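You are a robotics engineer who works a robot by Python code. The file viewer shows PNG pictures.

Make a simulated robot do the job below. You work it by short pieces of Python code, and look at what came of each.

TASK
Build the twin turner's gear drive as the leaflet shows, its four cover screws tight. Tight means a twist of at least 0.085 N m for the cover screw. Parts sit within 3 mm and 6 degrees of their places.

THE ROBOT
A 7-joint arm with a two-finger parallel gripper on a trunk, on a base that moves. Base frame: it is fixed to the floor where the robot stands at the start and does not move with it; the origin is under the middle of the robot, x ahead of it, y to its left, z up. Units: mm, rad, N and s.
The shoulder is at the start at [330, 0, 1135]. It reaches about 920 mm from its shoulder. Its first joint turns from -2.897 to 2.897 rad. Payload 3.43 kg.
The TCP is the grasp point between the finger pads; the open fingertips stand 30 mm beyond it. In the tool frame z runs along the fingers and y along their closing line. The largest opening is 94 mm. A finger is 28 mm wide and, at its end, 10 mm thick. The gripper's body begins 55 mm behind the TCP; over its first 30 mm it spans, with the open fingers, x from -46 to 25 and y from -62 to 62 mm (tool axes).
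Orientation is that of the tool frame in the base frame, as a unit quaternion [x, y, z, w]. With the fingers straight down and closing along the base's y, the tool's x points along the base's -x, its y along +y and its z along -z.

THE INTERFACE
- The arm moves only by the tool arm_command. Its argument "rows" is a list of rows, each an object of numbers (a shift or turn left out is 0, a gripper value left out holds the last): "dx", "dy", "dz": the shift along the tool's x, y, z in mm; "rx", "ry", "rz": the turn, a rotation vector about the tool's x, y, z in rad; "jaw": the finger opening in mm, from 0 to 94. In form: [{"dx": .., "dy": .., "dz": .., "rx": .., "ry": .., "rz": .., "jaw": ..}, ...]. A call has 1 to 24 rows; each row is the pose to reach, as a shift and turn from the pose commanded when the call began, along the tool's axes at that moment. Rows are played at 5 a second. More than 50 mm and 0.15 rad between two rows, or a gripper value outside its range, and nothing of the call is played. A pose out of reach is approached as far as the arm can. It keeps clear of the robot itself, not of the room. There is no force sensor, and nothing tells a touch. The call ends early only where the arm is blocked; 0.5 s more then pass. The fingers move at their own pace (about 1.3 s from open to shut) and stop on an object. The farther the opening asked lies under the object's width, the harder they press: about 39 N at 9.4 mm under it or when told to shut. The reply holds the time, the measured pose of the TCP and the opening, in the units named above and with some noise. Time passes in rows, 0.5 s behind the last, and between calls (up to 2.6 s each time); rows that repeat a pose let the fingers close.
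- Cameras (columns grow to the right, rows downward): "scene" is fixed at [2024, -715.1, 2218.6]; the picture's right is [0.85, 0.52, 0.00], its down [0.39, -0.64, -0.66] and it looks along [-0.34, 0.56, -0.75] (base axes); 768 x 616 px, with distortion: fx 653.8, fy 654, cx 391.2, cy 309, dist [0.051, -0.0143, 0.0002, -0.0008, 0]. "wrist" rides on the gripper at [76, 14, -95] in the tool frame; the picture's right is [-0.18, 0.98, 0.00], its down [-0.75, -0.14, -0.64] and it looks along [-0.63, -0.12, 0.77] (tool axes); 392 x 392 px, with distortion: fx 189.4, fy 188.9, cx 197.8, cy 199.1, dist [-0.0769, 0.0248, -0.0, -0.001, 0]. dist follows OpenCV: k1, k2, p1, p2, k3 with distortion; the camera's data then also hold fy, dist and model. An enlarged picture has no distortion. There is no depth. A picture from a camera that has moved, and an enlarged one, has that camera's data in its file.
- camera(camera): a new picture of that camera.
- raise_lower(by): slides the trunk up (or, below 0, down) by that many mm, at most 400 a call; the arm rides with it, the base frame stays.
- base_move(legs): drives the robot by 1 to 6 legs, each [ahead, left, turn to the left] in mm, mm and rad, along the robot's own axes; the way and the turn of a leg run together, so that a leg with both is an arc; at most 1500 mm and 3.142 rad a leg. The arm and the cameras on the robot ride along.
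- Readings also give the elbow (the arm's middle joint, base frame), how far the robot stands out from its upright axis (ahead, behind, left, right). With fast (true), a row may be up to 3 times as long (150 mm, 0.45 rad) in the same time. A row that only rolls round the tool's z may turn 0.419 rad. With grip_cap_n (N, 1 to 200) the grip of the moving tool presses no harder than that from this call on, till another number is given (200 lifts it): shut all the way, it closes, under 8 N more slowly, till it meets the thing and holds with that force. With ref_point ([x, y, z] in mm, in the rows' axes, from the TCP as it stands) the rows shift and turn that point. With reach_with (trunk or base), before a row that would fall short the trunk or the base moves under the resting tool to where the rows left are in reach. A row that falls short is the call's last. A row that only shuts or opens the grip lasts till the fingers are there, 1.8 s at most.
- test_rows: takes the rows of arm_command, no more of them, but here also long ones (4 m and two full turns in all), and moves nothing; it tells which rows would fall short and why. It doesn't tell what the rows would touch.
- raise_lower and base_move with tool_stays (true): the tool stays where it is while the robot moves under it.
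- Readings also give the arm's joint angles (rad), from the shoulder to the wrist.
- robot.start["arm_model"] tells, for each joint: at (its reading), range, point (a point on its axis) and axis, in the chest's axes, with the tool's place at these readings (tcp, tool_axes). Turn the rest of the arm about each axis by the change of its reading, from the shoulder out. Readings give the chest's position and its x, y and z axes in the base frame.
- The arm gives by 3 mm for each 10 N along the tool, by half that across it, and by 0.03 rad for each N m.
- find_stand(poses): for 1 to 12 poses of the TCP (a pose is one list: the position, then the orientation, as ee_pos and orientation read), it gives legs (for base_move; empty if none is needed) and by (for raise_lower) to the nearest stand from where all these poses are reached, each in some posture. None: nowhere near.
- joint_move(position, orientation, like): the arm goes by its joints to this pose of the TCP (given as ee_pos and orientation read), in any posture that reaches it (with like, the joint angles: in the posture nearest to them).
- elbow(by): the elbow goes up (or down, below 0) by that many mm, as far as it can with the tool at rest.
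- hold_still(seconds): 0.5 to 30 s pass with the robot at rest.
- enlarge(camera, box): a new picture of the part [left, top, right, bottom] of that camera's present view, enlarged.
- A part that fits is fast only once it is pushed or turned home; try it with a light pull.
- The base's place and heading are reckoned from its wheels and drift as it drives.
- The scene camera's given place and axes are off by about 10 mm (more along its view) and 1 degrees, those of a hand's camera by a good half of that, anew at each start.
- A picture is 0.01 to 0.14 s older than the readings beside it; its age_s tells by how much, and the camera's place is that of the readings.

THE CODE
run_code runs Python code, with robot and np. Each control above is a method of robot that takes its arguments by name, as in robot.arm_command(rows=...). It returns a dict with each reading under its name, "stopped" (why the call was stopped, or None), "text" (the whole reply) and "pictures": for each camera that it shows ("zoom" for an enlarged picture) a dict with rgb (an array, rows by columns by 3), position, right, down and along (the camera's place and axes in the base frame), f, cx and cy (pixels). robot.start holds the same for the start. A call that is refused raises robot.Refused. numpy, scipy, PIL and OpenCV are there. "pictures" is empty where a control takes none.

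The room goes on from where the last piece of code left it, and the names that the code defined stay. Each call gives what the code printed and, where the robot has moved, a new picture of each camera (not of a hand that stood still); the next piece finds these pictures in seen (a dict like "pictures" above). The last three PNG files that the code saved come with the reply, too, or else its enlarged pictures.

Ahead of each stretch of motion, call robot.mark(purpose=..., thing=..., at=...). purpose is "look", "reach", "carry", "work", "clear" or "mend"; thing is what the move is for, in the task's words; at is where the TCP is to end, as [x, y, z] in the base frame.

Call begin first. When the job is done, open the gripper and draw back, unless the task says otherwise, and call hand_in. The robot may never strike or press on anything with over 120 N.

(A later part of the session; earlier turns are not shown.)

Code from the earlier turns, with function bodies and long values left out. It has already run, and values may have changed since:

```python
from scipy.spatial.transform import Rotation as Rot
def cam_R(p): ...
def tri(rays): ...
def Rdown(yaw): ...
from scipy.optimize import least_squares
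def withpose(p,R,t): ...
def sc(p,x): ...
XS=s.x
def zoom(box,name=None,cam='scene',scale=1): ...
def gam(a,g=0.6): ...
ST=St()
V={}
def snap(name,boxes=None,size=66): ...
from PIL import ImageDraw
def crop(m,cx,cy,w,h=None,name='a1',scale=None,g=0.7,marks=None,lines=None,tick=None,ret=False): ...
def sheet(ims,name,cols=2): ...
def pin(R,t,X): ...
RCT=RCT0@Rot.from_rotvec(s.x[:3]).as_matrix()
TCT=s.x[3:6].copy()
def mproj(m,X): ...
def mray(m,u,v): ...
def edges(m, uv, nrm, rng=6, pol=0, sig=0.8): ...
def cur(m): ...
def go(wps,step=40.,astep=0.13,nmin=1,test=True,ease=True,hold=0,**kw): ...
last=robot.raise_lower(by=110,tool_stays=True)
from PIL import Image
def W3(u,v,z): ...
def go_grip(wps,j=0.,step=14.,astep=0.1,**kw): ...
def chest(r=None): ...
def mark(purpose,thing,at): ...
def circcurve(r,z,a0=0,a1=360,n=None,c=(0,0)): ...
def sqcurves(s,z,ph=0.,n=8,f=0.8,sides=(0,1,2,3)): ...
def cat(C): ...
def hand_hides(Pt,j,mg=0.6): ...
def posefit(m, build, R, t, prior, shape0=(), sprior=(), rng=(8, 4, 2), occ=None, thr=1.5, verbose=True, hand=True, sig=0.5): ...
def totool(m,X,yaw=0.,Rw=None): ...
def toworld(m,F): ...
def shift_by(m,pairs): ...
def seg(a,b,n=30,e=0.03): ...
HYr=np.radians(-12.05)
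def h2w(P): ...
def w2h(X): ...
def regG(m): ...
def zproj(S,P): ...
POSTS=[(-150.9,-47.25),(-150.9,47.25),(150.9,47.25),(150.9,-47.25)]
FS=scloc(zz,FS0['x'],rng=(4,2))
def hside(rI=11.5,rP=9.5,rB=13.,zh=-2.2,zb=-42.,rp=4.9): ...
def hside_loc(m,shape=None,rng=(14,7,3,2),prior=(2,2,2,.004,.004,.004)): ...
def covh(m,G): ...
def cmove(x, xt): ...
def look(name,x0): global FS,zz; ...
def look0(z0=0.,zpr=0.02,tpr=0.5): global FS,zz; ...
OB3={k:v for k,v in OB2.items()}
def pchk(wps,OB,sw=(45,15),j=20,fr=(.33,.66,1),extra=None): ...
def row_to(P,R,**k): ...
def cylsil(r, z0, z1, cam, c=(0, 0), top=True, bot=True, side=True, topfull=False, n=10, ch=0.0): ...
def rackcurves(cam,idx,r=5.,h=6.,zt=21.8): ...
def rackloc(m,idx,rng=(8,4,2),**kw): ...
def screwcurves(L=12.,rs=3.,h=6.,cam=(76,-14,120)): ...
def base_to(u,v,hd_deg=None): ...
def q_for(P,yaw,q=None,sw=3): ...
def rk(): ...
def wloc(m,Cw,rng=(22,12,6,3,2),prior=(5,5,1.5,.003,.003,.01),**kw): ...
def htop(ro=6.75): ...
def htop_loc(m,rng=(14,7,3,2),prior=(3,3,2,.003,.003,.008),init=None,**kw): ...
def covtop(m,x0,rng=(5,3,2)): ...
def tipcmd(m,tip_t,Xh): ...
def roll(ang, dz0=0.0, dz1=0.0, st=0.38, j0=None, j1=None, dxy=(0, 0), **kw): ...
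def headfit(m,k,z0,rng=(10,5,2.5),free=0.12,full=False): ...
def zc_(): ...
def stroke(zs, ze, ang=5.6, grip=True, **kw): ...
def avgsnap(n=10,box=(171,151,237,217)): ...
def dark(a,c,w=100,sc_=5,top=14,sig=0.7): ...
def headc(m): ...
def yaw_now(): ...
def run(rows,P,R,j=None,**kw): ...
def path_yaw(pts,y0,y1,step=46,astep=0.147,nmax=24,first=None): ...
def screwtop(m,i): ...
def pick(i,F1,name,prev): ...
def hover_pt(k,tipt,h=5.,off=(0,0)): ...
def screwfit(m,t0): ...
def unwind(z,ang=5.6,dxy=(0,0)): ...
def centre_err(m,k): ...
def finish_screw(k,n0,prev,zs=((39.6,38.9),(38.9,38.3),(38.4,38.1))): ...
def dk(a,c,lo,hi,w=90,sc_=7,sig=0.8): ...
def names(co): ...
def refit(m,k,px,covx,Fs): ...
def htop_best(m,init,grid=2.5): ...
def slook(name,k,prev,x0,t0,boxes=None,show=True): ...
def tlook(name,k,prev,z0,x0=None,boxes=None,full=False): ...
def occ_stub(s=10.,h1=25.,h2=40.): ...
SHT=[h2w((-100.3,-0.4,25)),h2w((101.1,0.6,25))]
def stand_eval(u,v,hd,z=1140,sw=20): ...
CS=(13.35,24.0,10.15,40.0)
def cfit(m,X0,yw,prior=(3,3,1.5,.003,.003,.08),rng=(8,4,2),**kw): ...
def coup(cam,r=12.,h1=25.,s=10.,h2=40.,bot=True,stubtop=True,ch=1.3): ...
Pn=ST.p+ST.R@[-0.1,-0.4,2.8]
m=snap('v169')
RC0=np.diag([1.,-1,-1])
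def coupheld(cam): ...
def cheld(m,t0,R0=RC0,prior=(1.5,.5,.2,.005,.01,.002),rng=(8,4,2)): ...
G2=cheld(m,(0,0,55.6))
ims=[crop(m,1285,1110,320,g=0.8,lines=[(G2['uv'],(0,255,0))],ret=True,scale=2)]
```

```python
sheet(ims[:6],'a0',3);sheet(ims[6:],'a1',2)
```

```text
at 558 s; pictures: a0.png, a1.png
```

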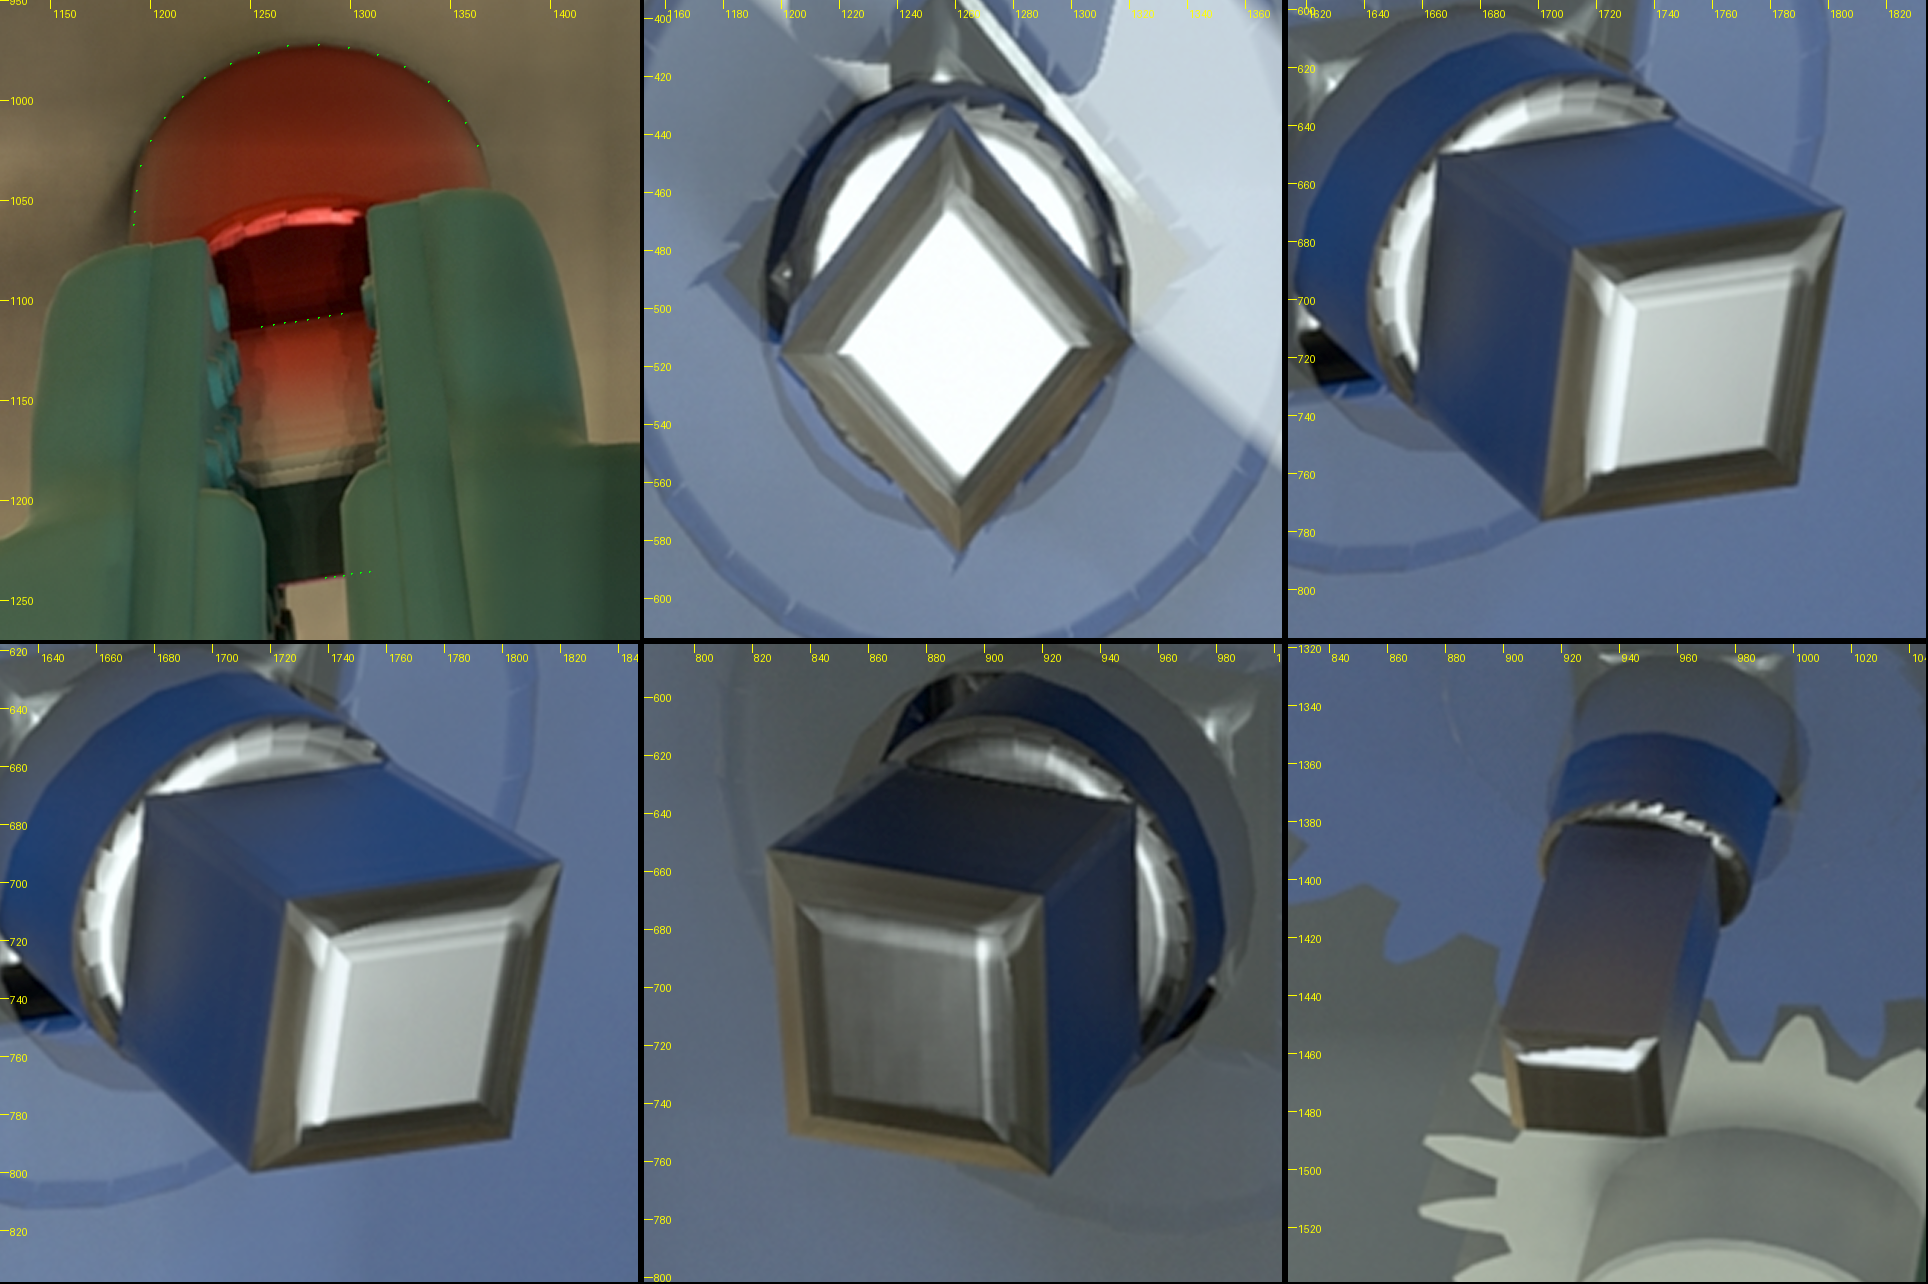

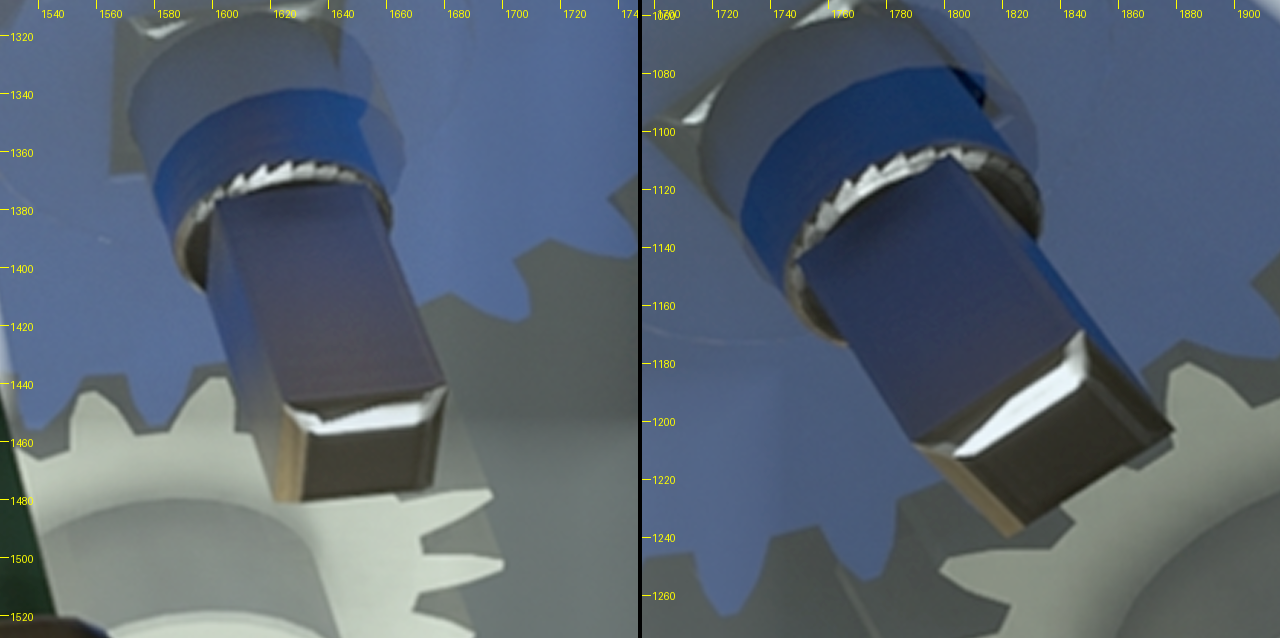

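```python
def shafttop(cam,s=8.,zc=-1.3,zb=-14.):
    cam=np.array(cam);C=sqcurves(s,zc,0.,9,0.8)
    vis=[k for k in range(4) if np.array([np.cos(k*np.pi/2),np.sin(k*np.pi/2)])@cam[:2]>s/2]
    for k in range(4):
        if (k in vis)!=((k+1)%4 in vis):
            a=k*np.pi/2+np.pi/4;q=(s/np.sqrt(2)-0.05)*np.array([np.cos(a),np.sin(a)]);C+=seg((*q,zb),(*q,zc),9,.1)
    return C+sqcurves(s,zb,0.,9,0.8,vis)
cor={'A':[('v149',1713.3,682.5),('v140',825.8,653.7),('v146',1199.6,517.1)],'B':[('v149',1806.4,668.7),('v140',920.6,669.9),('v146',1259.6,437.1)],'C':[('v149',1790.9,764.2),('v140',923.7,765.8),('v146',1322,511.6)],'D':[('v149',1701.9,776.3),('v140',833,751.6),('v146',1262.3,584)]}
for n_,L in cor.items():
    X,e=tri([mray(V[a_],u_,v_) for a_,u_,v_ in L]);print(n_,w2h(X).round(2),np.round(e,2))
ims=[]
for n_,i_ in (('v146',0),('v149',0),('v153',0),('v140',0),('v162',1),('v163',1),('v165',1),('v131',1),('v128',1)):
    m_=V[n_];R_,t_=totool(m_,SHT[i_],HYr);cam_=R_.T@(TCT-t_)
    F=posefit(m_,lambda s,zb:shafttop(cam_,s,-1.3,zb),R_,t_,(1,1,.05,.003,.003,.05),(8.,-14.),(.3,.7),rng=(8,4,2),thr=.6,verbose=False)
    Rw,X=toworld(m_,F);print(n_,i_,w2h(X).round(2),'yaw',np.degrees(np.arctan2(Rw[1,0],Rw[0,0])).round(2),F['shape'].round(2),F['n'])
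    ims.append(crop(m_,*F['uv'].mean(0),220,ret=True,scale=2.2,g=0.8,lines=[(F['uv'],(0,255,0))]))
sheet(ims,'a0',3)
```

```text
A [-96.19   3.66  24.04] [0.14 0.28 0.38]
B [-96.14  -4.4   24.03] [0.1  0.26 0.31]
C [-104.14   -4.45   24.13] [0.1  0.25 0.33]
D [-104.17    3.59   24.12] [0.08 0.22 0.26]
v146 0 [-100.15   -0.2    25.  ] yaw -12.01 [  8.36 -13.2 ] 42
v149 0 [-100.17   -0.49   25.  ] yaw -11.6 [  8.11 -15.09] 70
v153 0 [-100.24   -0.43   25.  ] yaw -11.67 [  8.11 -15.13] 71
v140 0 [-100.27   -0.48   25.  ] yaw -11.83 [  8.12 -14.97] 70
v162 1 [99.74  0.46 25.01] yaw -11.91 [  8.06 -15.65] 58
v163 1 [99.7   0.46 25.01] yaw -11.74 [  8.05 -15.73] 55
v165 1 [99.69  0.51 25.01] yaw -11.68 [  8.04 -15.7 ] 60
v131 1 [99.43  0.48 25.01] yaw -12.42 [  8.06 -15.8 ] 42
v128 1 [99.27  0.85 25.01] yaw -11.45 [  8.09 -16.19] 61
at 558 s; pictures: a0.png
```

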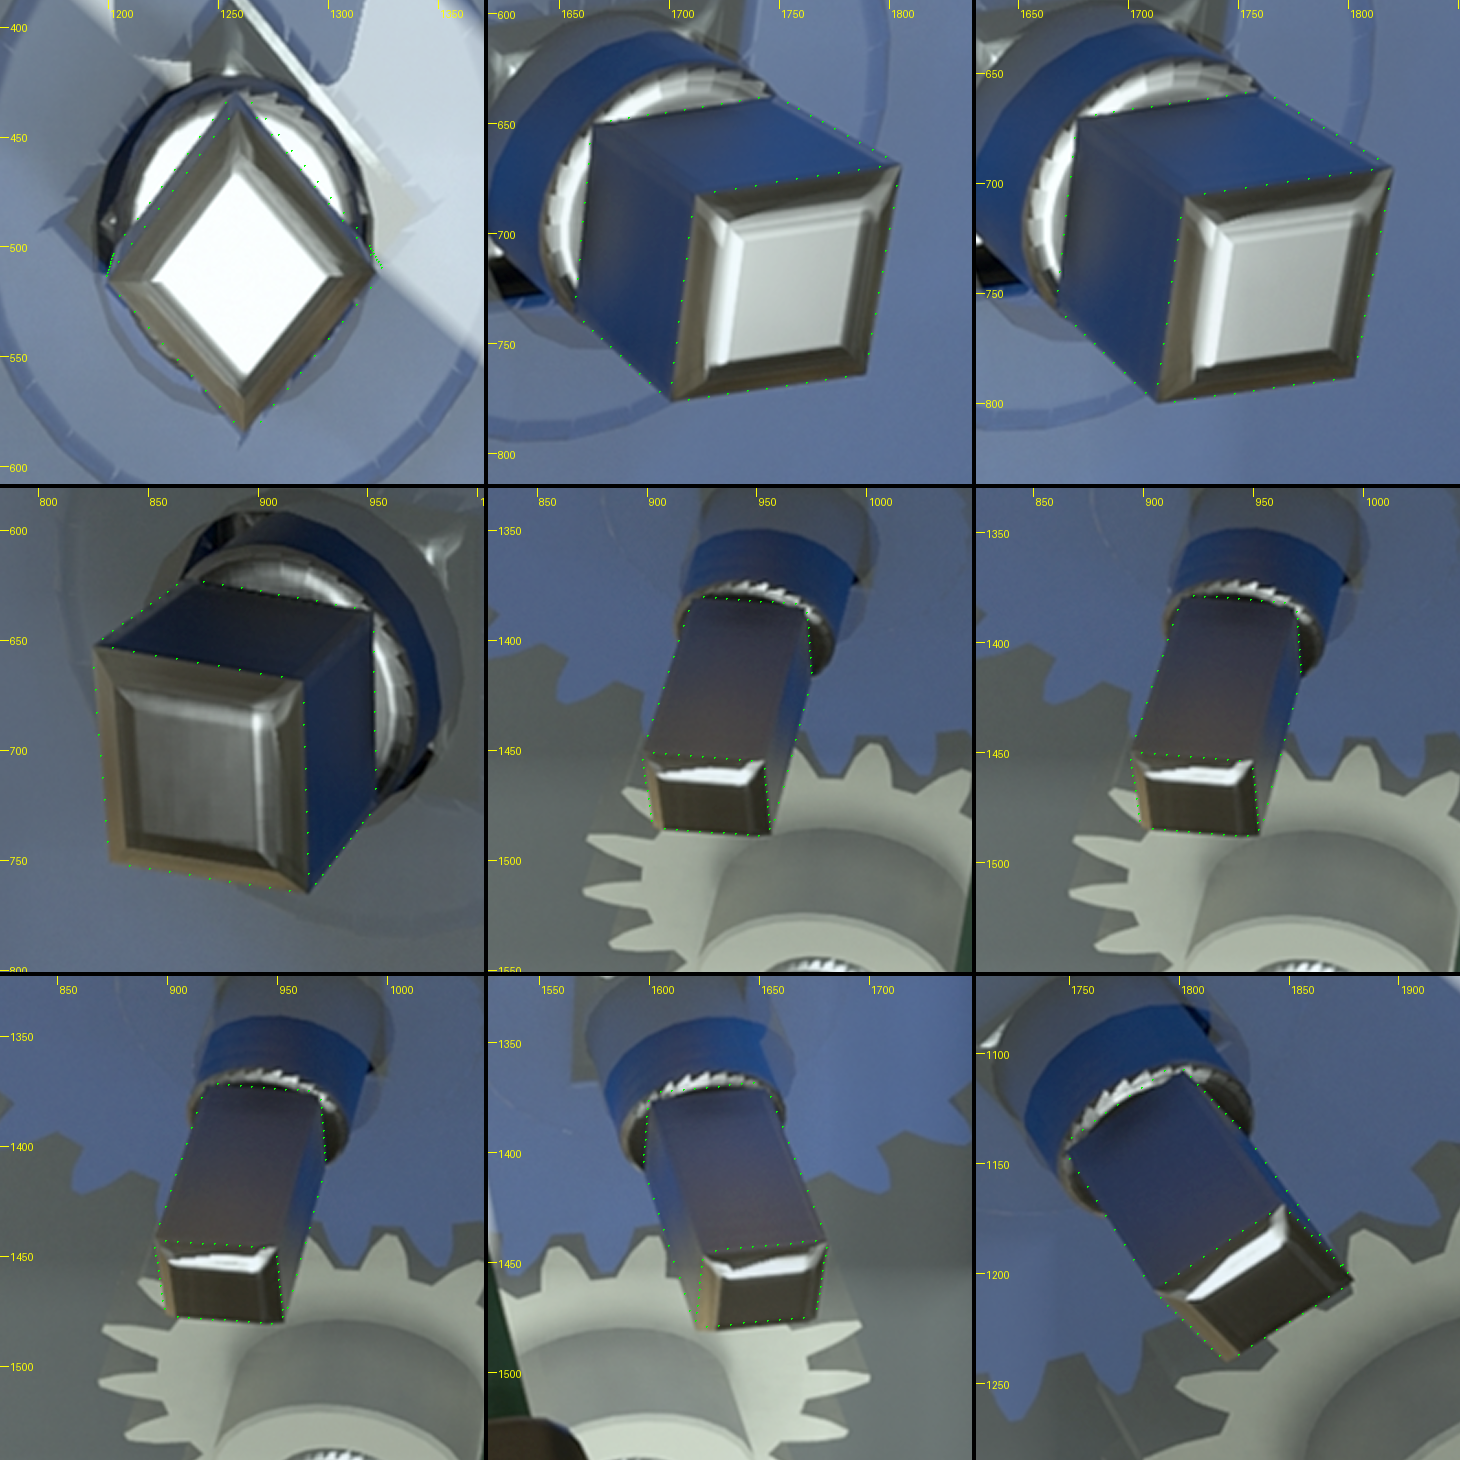

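```python
SHL=np.array([-100.17,-0.4,25.4]);SHY=-11.7
Rp=Rdown(np.radians(180+SHY));Ph=h2w(SHL+[0,0,20])-Rp@G2['t']
y0=yaw_now()%360;print(y0)
pts=[(ST.p+[0,0,30],18),(W3(-640,100,965),None),(W3(-480,120,1005),None),(W3(-330,118,1012),None),(W3(-190,72,1012),None),(Ph+[0,0,10],30),(Ph,10)]
rows,P,R=path_yaw(pts,y0,180+SHY);print(len(rows),robot.test_rows(rows=rows)['text'])
pchk([(p_[0],Rdown(np.radians(y0+(180+SHY-y0)*(i_+1)/len(pts)))) for i_,p_ in enumerate(pts)],OB3,sw=(12,20),j=10,fr=(1,))
```

```text
208.41819011032706
21 every row is in reach
[-788.7   49.9  885.1] [ 0.06  1.67 -1.82  1.47 -1.45  1.33  2.79]  [(132.6, 'body', 'bench'), (156.6, 'cam', 'bench')] (95.6, 'upper', 'head')
[-640.  100.  965.] [ 0.51  1.82 -1.7   1.84 -1.36  1.38  2.81]  [(207.6, 'upper', 'upright'), (211.8, 'fore', 'upright')] (108.1, 'upper', 'head')
[-480.  120. 1005.] [ 1.01  1.91 -1.59  2.11 -1.28  1.38  2.68]  [(203.8, 'body', 'upright'), (212.3, 'cam', 'upright')] (120.1, 'upper', 'head')
[-330.  118. 1012.] [ 1.52  1.95 -1.55  2.23 -1.26  1.36  2.39]  [(167.9, 'fing', 'housing'), (193.2, 'cam', 'housing')] (135.7, 'upper', 'head')
[-190.   72. 1012.] [ 2.03  1.97 -1.54  2.28 -1.25  1.34  2.02]  [(81.1, 'fing', 'housing'), (99.4, 'fing', 'shafts')] (97.2, 'upper', 'col')
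[ -95.9    5.  1005.6] [ 2.41  1.98 -1.58  2.27 -1.26  1.31  1.73]  [(55.6, 'fing', 'shafts'), (74.6, 'fing', 'housing')] (21.2, 'upper', 'col')
[-95.9   5.  995.6] [ 2.4   1.98 -1.61  2.27 -1.27  1.28  1.83]  [(45.6, 'fing', 'shafts'), (64.6, 'fing', 'housing')] (23.2, 'upper', 'col')
at 558 s; pictures: scene, wrist
```

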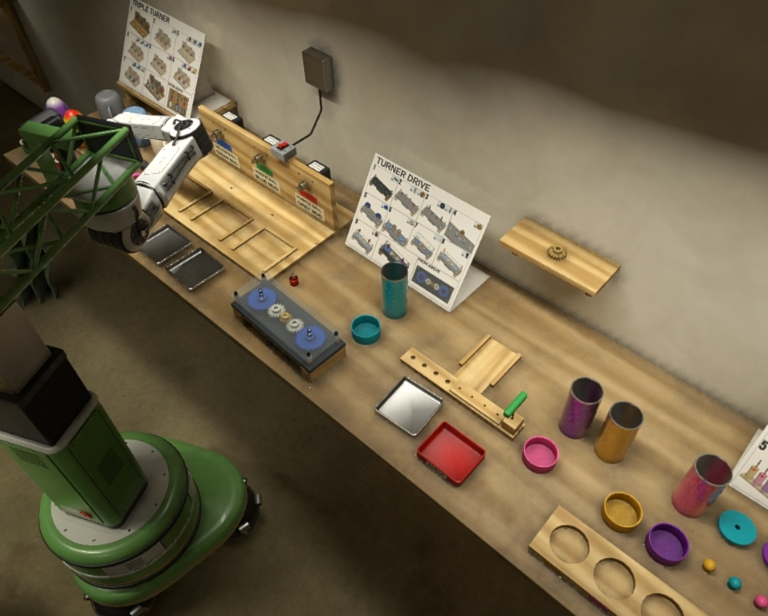

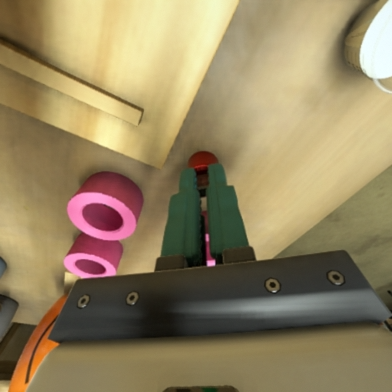

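```python
zc=zoom((0,90,330,560));Sz=withpose(sc(zc,XS),cam_R(FS['S']),FS['S']['position'])
im=Image.fromarray(gam(zc['rgb'],0.6)).resize((zc['rgb'].shape[1]*2,zc['rgb'].shape[0]*2),Image.LANCZOS);d=ImageDraw.Draw(im);ch,Rc=chest()
for z_,col in ((0,(255,0,0)),(-200,(255,255,0)),(-400,(0,255,255)),(-600,(255,0,255))):
    Q=np.array([[-440,-110,z_],[-210,-110,z_],[-210,110,z_],[-440,110,z_],[-440,-110,z_]])@Rc.T+ch;d.line([tuple(2*u) for u in zproj(Sz,Q)],fill=col,width=1)
im.save('a0.png');print(im.size)
```

```text
(1536, 1228)
at 558 s; pictures: a0.png
```

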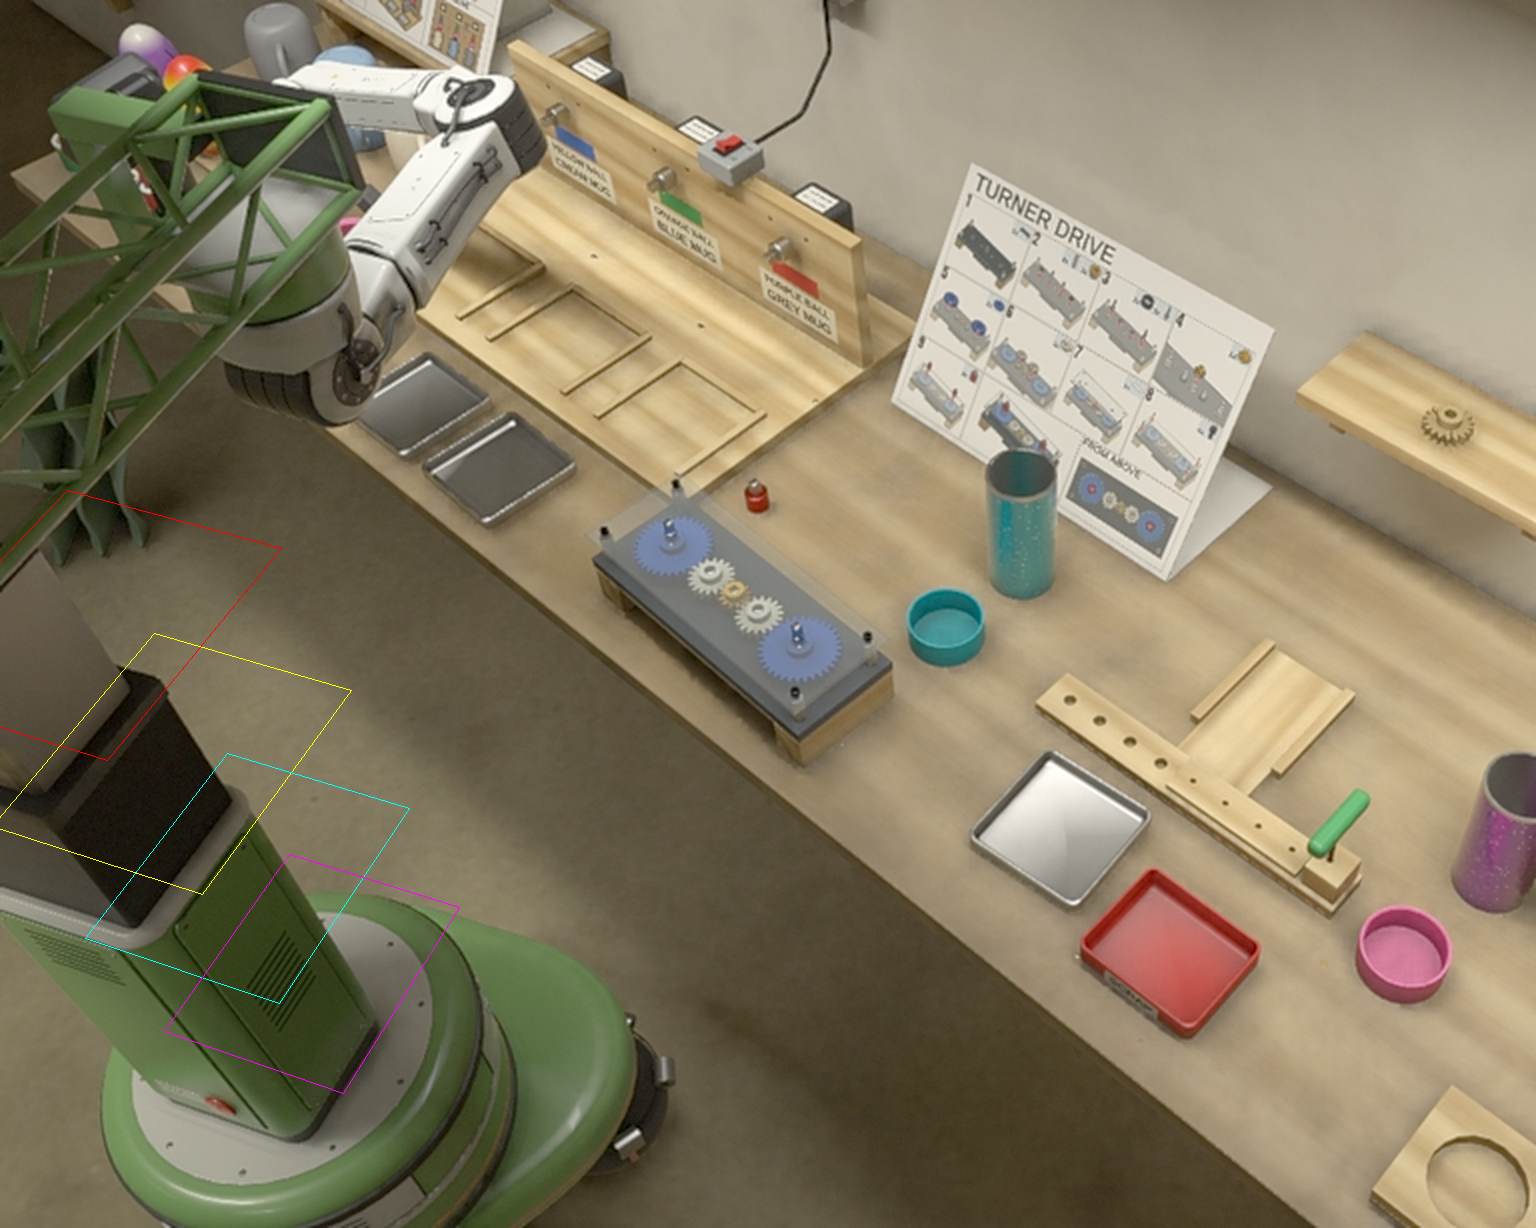

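```python
mark('carry','red coupler to the left shaft',Ph-[0,0,35])
run(rows,P,R)
m=snap('v170');G2b=cheld(m,G2['t'])
pl=[mproj(m,h2w((*POSTS[k_],12))[None])[0].round(0) for k_ in (0,1)];print(pl)
crop(m,1285,1050,1100,900,name='a0',g=0.7,marks=pl,scale=1.3)
```

```text
t=562.3 stopped=None fk=[1062.2   114.39  995.3 ] ee=[1075.3, 131.6, 996.4] fk-cmd=[-0.56  1.49 -0.27] rot(mrad,tool)=[-2.19 -1.16 -1.59] grip=8.7 q=[2.36, 1.662, -1.41, 2.264, -1.396, 1.637, 1.927] trunk=[-331.0, 279.0]
posefit v170 t [ 2.19  0.15 55.64] drot deg [-0.   -0.52 -0.  ] shape [] n 23/23/35 rms 0.21
   in tool [ 2.19  0.15 55.64] rot [-0.    0.52  0.  ]
[array([1554., 1148.]), array([1097., 1218.])]
at 562 s; pictures: scene, wrist, a0.png
```

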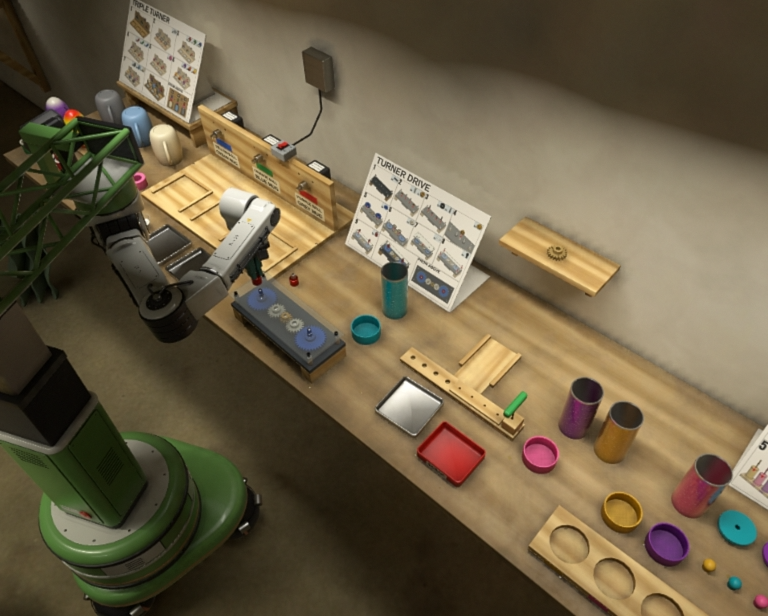

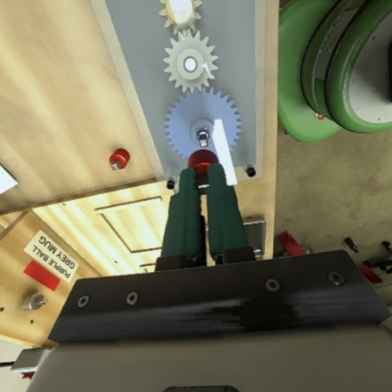

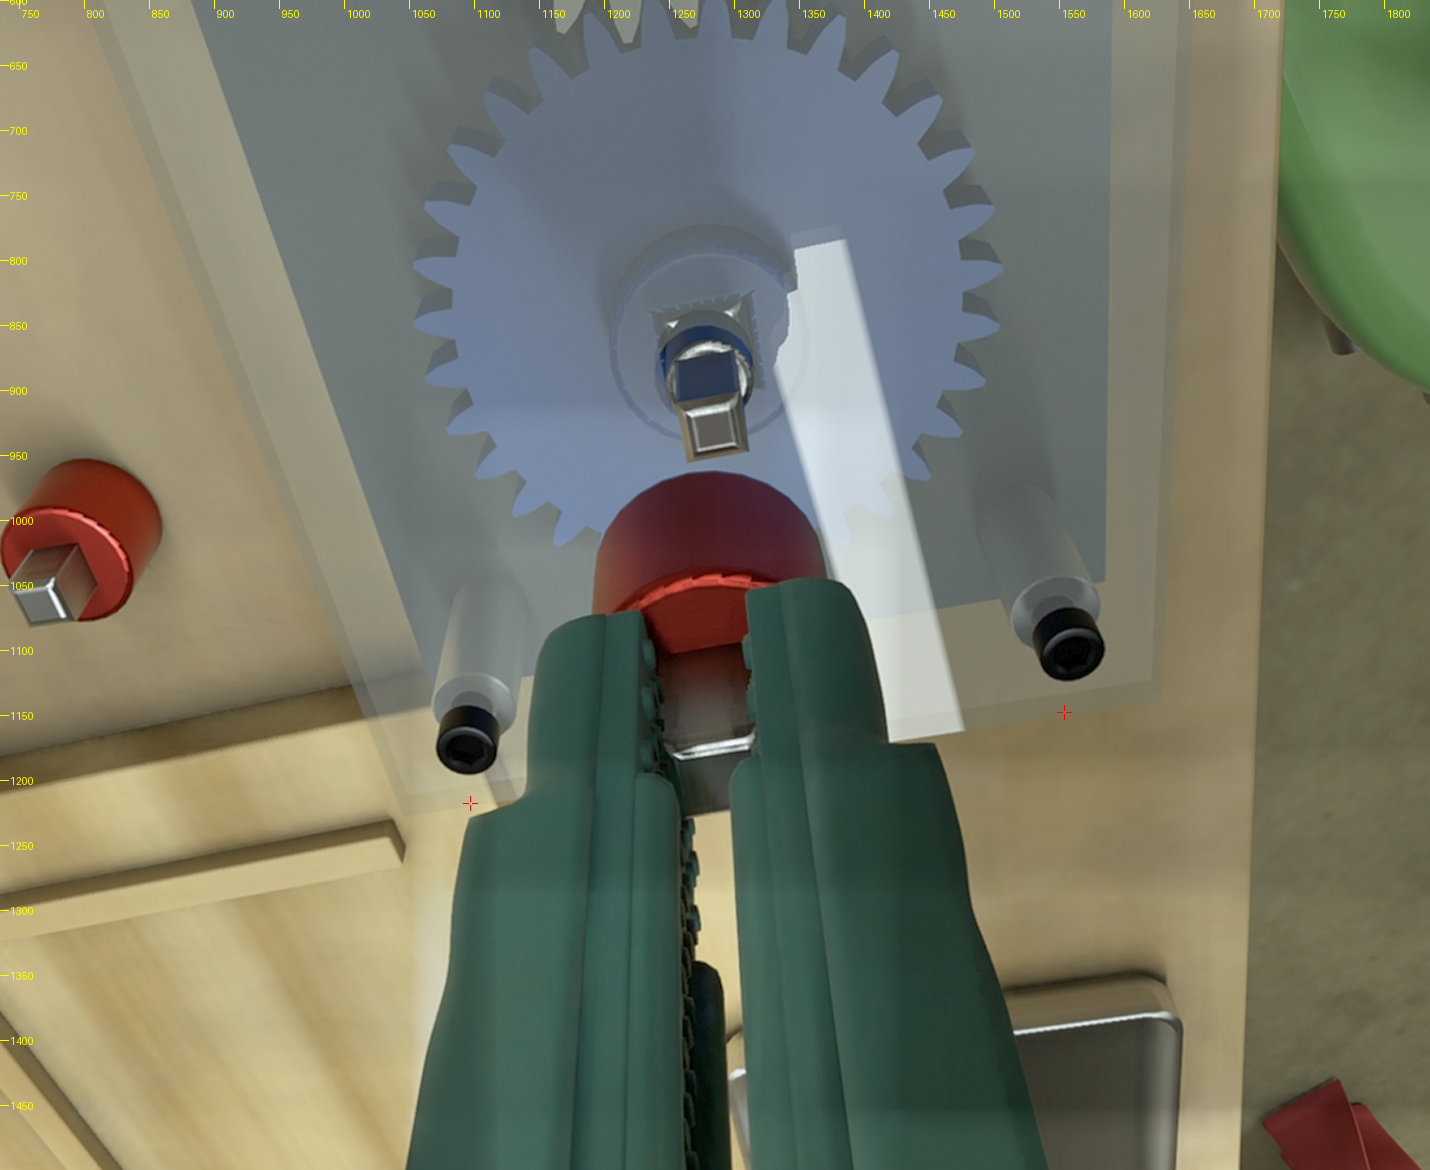

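```python
shift_by(m,[((1557,1103),h2w((*POSTS[0],12))),((1094,1175),h2w((*POSTS[1],12)))]);F=htop_loc(m,rng=(14,7,3,2),prior=(3,3,2,.003,.003,.015));F=htop_loc(m,rng=(5,3,2))
R_,t_=totool(m,h2w(SHL),np.radians(SHY));cam_=R_.T@(TCT-t_)
Fh=posefit(m,lambda:shafttop(cam_,8.08,-1.3,-15.1),R_,t_,(1,1,.05,.003,.003,.05),rng=(6,4,2),thr=.6);Rw,X=toworld(m,Fh);print('shaft',w2h(X).round(2),np.degrees(np.arctan2(Rw[1,0],Rw[0,0])).round(2))
for nm in ('v169','v170'):
    for z_ in (55.6,58.5):
        Gx=cheld(V[nm],(0.7 if nm=='v169' else 1.5,0,z_),prior=(1.5,.5,3,.005,.02,.002))
sheet([crop(V[nm],1285,1110,320,g=0.6,ret=True,scale=2.9,lines=[(Gx['uv'],(0,255,0))]) for nm in ('v169','v170')],'a0',2)
```

```text
shift [-10.08   3.63   0.  ]
posefit v170 t [ -1.87  -0.2  102.95] drot deg [0.16 0.02 0.01] shape [] n 198/209/245 rms 0.37
  tool [-110.36    2.59  102.94] tool-fk [-8.11  3.54  2.15] tool-cmd [-8.67  5.03  1.88] rot-fk [-0.16  0.01 -0.01] axis [-0.04 -0.28]
posefit v170 t [  0.08  -0.49 102.94] drot deg [ 0.02  0.   -0.  ] shape [] n 200/208/245 rms 0.38
  tool [-110.37    2.64  102.94] tool-fk [-8.11  3.58  2.15] tool-cmd [-8.67  5.07  1.88] rot-fk [-0.18  0.01 -0.01] axis [-0.04 -0.3 ]
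posefit v170 t [10.25  2.62 77.56] drot deg [ 0.14 -0.06 -0.41] shape [] n 65/66/72 rms 0.36
shaft [-100.15   -0.31   25.4 ] -12.11
posefit v169 t [ 0.53 -0.05 55.96] drot deg [-0.05 -0.1   0.  ] shape [] n 27/30/34 rms 0.38
   in tool [ 0.53 -0.05 55.96] rot [-0.05  0.1  -0.  ]
posefit v169 t [ 2.33  0.15 51.16] drot deg [ 0.06  4.46 -0.  ] shape [] n 32/33/37 rms 0.38
   in tool [ 2.33  0.15 51.16] rot [ 0.06 -4.46  0.  ]
posefit v170 t [ 2.04  0.14 55.7 ] drot deg [0.04 0.82 0.01] shape [] n 30/31/35 rms 0.16
   in tool [ 2.04  0.14 55.7 ] rot [ 0.04 -0.82 -0.01]
posefit v170 t [ 2.07  0.15 55.63] drot deg [0.08 0.85 0.01] shape [] n 34/35/39 rms 0.16
   in tool [ 2.07  0.15 55.63] rot [ 0.08 -0.85 -0.01]
at 562 s; pictures: a0.png
```

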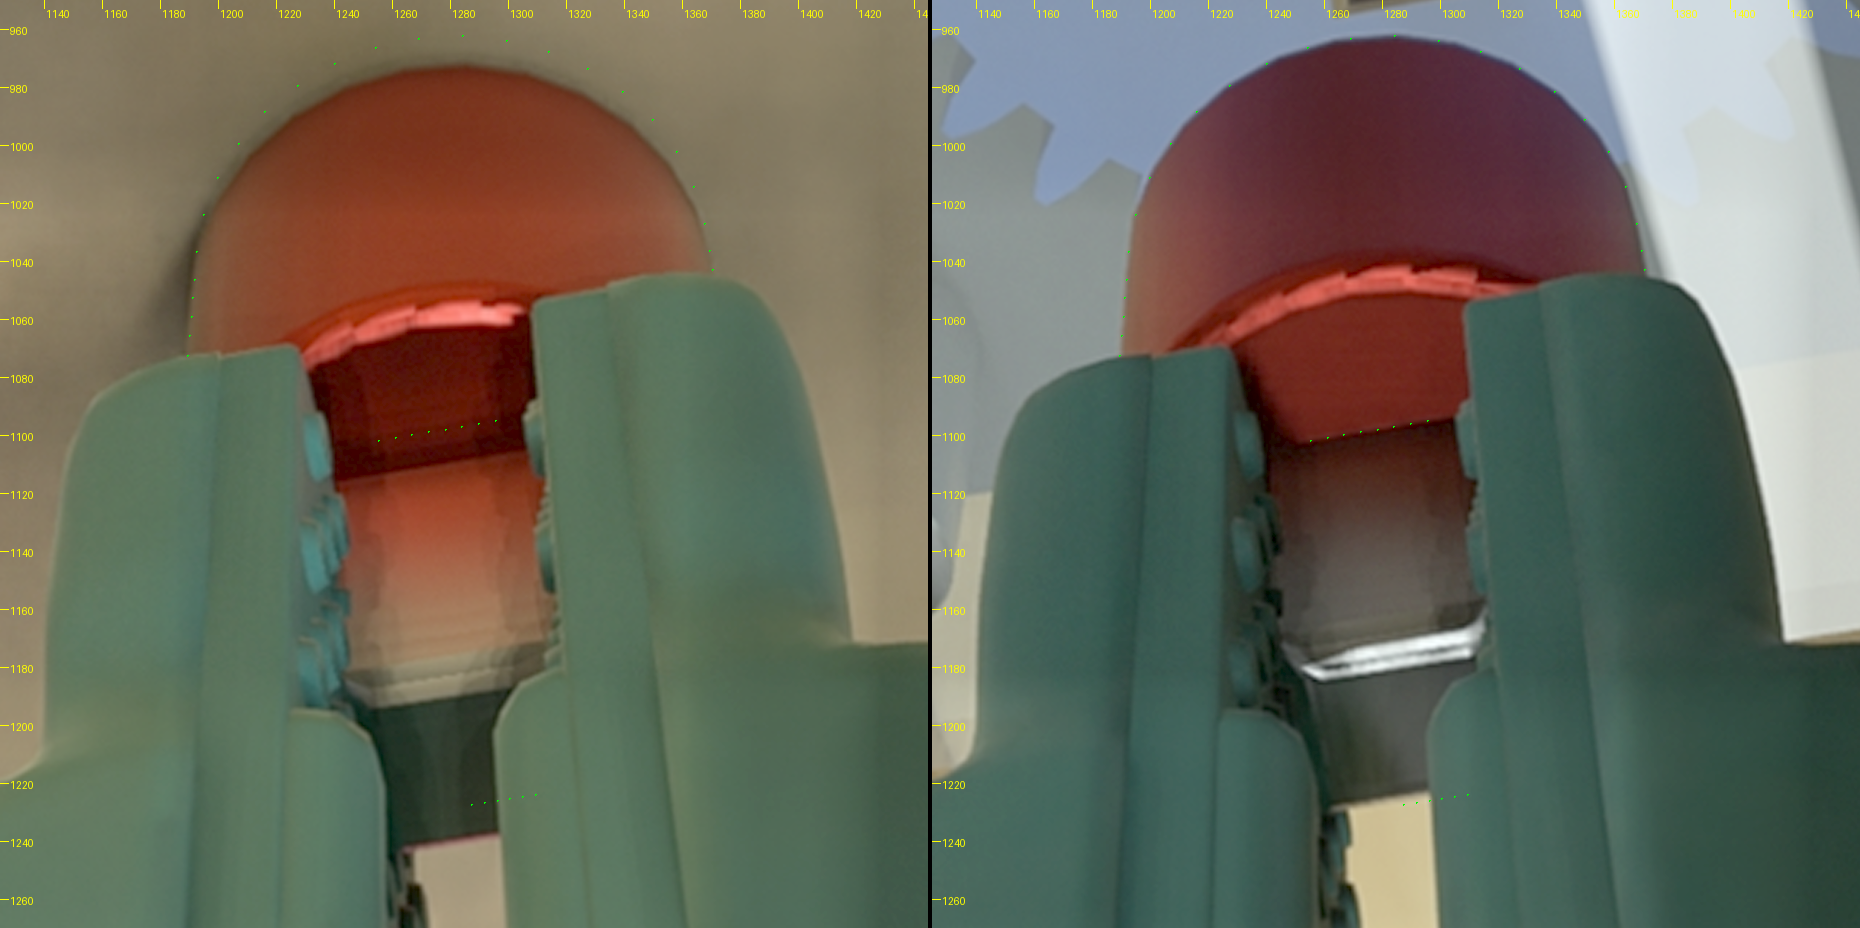

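```python
regG(m)
def cdiff(ma_,ta,mb_,tb0,rg=(3,4),pr=(3,3,5,.02,.03),Ra=RC0):
    # pose change of the held coupler between two views, each edge point serving as its own reference
    r,h1,s,h2=CS;ta=np.array(ta,float);cam_=Ra.T@(TCT-ta);a=np.degrees(np.arctan2(cam_[1],cam_[0]))
    C=circcurve(r,0.3,a-78,a+78,60)
    for sg in (-1,1):
        t=np.radians(a)+sg*np.arccos(r/np.linalg.norm(cam_[:2]));C+=seg((r*np.cos(t),r*np.sin(t),0),(r*np.cos(t),r*np.sin(t),14),30,.05)
    C+=seg((s/2,-2.5,h1),(s/2,3.2,h1),16)+seg((-s/2,-0.8,h2-1.3),(-s/2,2.2,h2-1.3),10)
    P,T=cat(C)
    def meas(m_,t,R,rg):
        Pt=P@R.T+t;uv=pin(RCT,TCT,Pt);tn=pin(RCT,TCT,Pt+.05*T@R.T)-uv;tn/=np.linalg.norm(tn,axis=1)[:,None];nr=np.c_[tn[:,1],-tn[:,0]]
        e,w=edges(m_,uv,nr,rg);ok=(w>.5)&~(hand_hides(Pt,m_['grip']-0.5)&(np.linalg.norm(P[:,:2],axis=1)>9));return e,nr,ok,((e-uv)*nr).sum(1)
    ea,na,oa,bias=meas(ma_,ta,Ra,rg[0]);x=np.r_[np.array(tb0)-ta,0,0]
    pose=lambda x:(ta+x[:3],Rot.from_rotvec([x[3],x[4],0]).as_matrix()@Ra)
    for it in range(2):
        eb,nb,ob,_=meas(mb_,*pose(x),rg[1]);ok=oa&ob
        def f(x):
            t,R=pose(x);return np.r_[(((eb-pin(RCT,TCT,P@R.T+t))*nb).sum(1)-bias)[ok]/0.2,x/np.array(pr)]
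        sol=least_squares(f,x,loss='soft_l1');x=sol.x
    sd=np.sqrt(np.diag(np.linalg.inv(sol.jac.T@sol.jac)))
    print('change xyz',x[:3].round(2),'tilt deg',np.degrees(x[3:]).round(2),'sd',sd[:3].round(2),np.degrees(sd[3:]).round(2),'n',ok.sum(),'rms',(0.2*sol.fun[:ok.sum()].std()).round(2),'cost',round(sol.cost,1));return pose(x)
for tb in ((0.7,0,58.6),(2.1,0.1,55.6)):
    cdiff(V['v169'],(0.6,-0.05,55.8),V['v170'],tb)
cdiff(V['v169'],(0.6,-0.05,55.8),V['v170'],(0.7,0,58.6),pr=(3,3,5,.001,.001));
```

```text
G yaw 1.7606891260528112 [-16.37 -47.16   0.  ] tool-fk [0.   0.   2.15] shoulder [-331.3 -188.8 1132.5]
change xyz [-0.22  0.03  4.06] tilt deg [-0.08  1.  ] sd [0.04 0.01 0.11] [0.18 0.07] n 100 rms 0.18 cost 24.4
change xyz [-0.22  0.03  4.06] tilt deg [-0.08  1.  ] sd [0.04 0.01 0.11] [0.18 0.07] n 100 rms 0.18 cost 24.0
change xyz [-0.17  0.04  3.93] tilt deg [-0.    0.91] sd [0.04 0.01 0.1 ] [0.05 0.07] n 100 rms 0.18 cost 39.7
at 562 s; pictures: none, as the robot has not moved
```

```python
TB=np.array([0.55,0,59.5]);SHY=-11.85
def aimc(m,tb,Xh,yaw):
    p_,R_=cur(m);Rt=Rdown(np.radians(yaw));dR=Rt@R_.T;Rn=dR@ST.R
    return ST.p+(h2w(Xh)-Rt@tb-p_),Rn
Pn,Rn=aimc(m,TB,SHL+[0,0,3.5],180+SHY);print((Pn-ST.p).round(2),np.degrees(Rot.from_matrix(Rn@ST.R.T).as_rotvec()).round(2))
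go([(Pn+[0,0,6],Rn,None,7),(Pn,None,None,4)])
def clook(name,prev,ref,tref,tb0,SH):
    m=snap(name);F=htop_best(m,prev);t,Rr=cdiff(V[ref],tref,m,tb0);p_,R_=cur(m)
    print('  coupler bottom in tool',t.round(2),'rel. shaft top',(w2h(p_+R_@t)-SH).round(2),'tool yaw',np.degrees(np.arctan2(-R_[1,0],-R_[0,0])).round(2))
    r,h1,s,h2=CS;uvc=pin(RCT,TCT,cat(coupheld(Rr.T@(TCT-t)))[0]@Rr.T+t);m['tb']=t
    sheet([crop(m,1285,1050,400,ret=True,scale=2.2,g=0.7,lines=[F['uv'],(uvc,(0,255,0))]),crop(m,1285,950,900,ret=True,scale=0.98,g=0.7,lines=[F['uv']])],'a0',2);return m
m=clook('v171','v170','v169',(0.6,-0.05,55.8),TB,SHL)
```

```text
[  8.8   -4.99 -14.54] [ 0.28 -0.1  -0.23]
 t=563.8 stopped=None fk=[1064.15  111.94  979.1 ] ee=[1084.9, 124.6, 979.2] fk-cmd=[ 0.69  0.44 -1.92] rot(mrad,tool)=[-1.81  4.06 -5.86] grip=8.7 q=[2.389, 1.635, -1.445, 2.26, -1.447, 1.625, 1.888] trunk=[-331.0, 279.0]
posefit v171 t [-0.11  0.22 86.76] drot deg [-0.13  0.05 -0.03] shape [] n 182/199/221 rms 0.39
  tool [-99.7   -1.17  86.76] tool-fk [-0.41  0.08  2.16] tool-cmd [0.27 0.53 0.24] rot-fk [-0.06 -0.06  0.03] axis [0.35 0.15]
change xyz [-0.13  0.03  3.73] tilt deg [0.28 0.76] sd [0.04 0.01 0.12] [0.21 0.09] n 99 rms 0.48 cost 91.8
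  coupler bottom in tool [ 0.47 -0.02 59.53] rel. shaft top [ 1.3  -0.59  1.83] tool yaw 168.43
at 564 s; pictures: scene, wrist, a0.png
```

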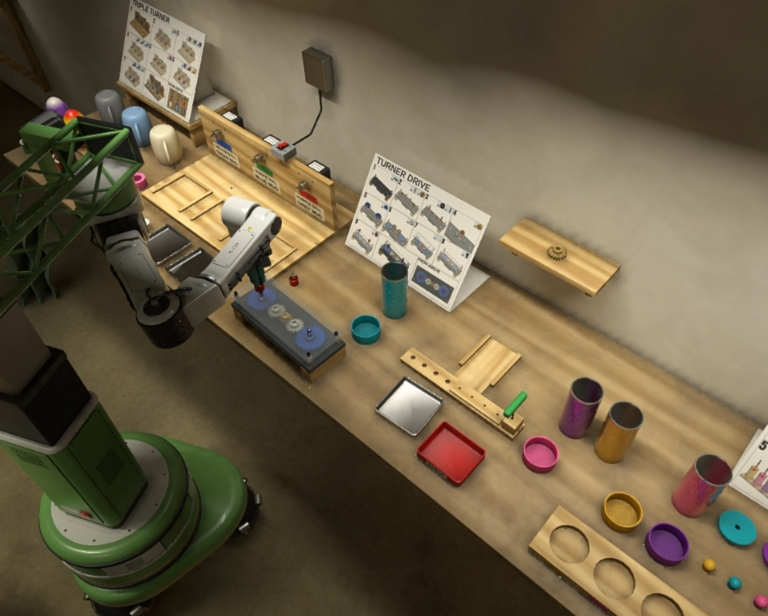

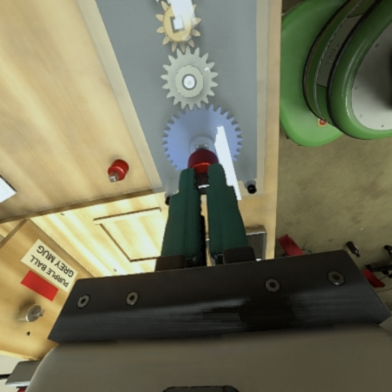

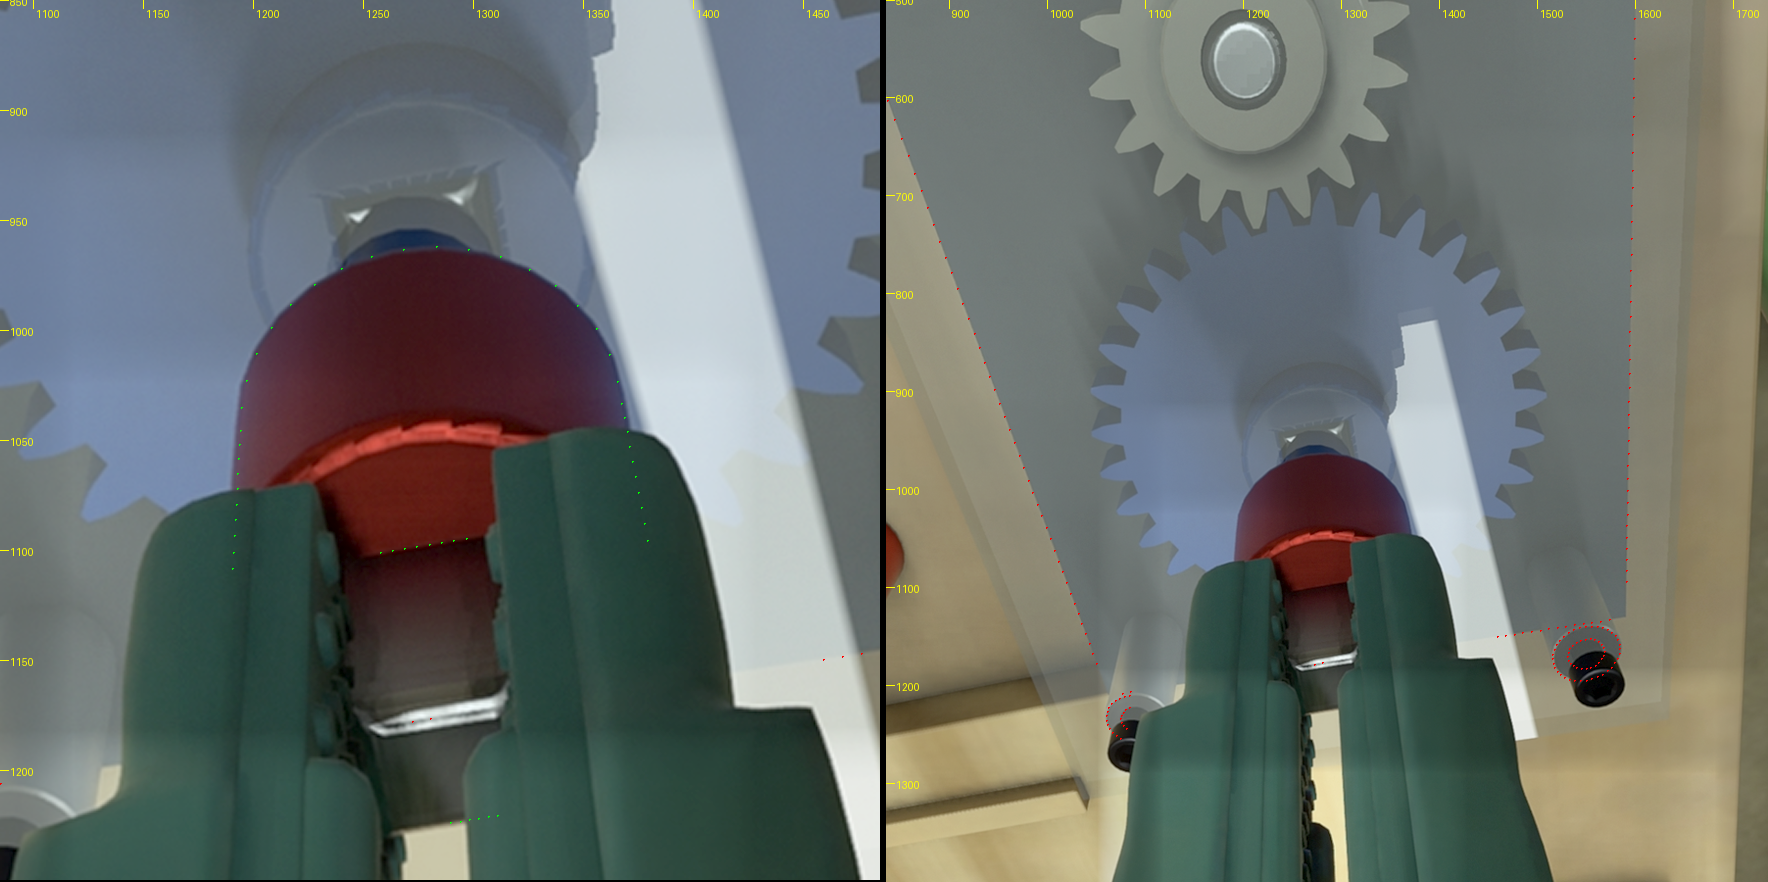

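```python
P1,Rn=aimc(m,TB,SHL+[0.1,0,1.2],180+SHY);Rn=ST.R@Rot.from_euler('z',np.radians(0.2)).as_matrix()
p_,R_=cur(m);P1=ST.p+(h2w(SHL+[0.1,0,1.2])-(p_+R_@TB));print((P1-ST.p).round(2))
go([(P1,Rn,None,0.9),(P1-[0,0,7],None,None,2.0)])
m=clook('v172','v171','v169',(0.6,-0.05,55.8),TB,SHL)
```

```text
[-1.13  0.86 -0.67]
 t=565.5 stopped=None fk=[1062.98  111.66  972.92] ee=[1083.1, 127.6, 974.5] fk-cmd=[ 0.64 -0.69 -0.43] rot(mrad,tool)=[ 5.65 -1.12  2.17] grip=8.7 q=[2.395, 1.623, -1.457, 2.267, -1.461, 1.614, 1.899] trunk=[-331.0, 279.0]
posefit v172 t [ 0.62  0.64 80.38] drot deg [ 0.02 -0.06 -0.16] shape [] n 181/201/222 rms 0.39
  tool [-101.39   -1.83   80.38] tool-fk [-1.03  0.06  1.96] tool-cmd [-0.39 -0.63  1.53] rot-fk [-0.06  0.01  0.19] axis [-0.01  0.56]
change xyz [-0.2   0.03  4.03] tilt deg [-0.1   1.01] sd [0.04 0.01 0.11] [0.19 0.08] n 94 rms 0.69 cost 91.4
  coupler bottom in tool [ 0.4  -0.02 59.83] rel. shaft top [-0.84 -0.83 -4.85] tool yaw 167.93
at 565 s; pictures: scene, wrist, a0.png
```

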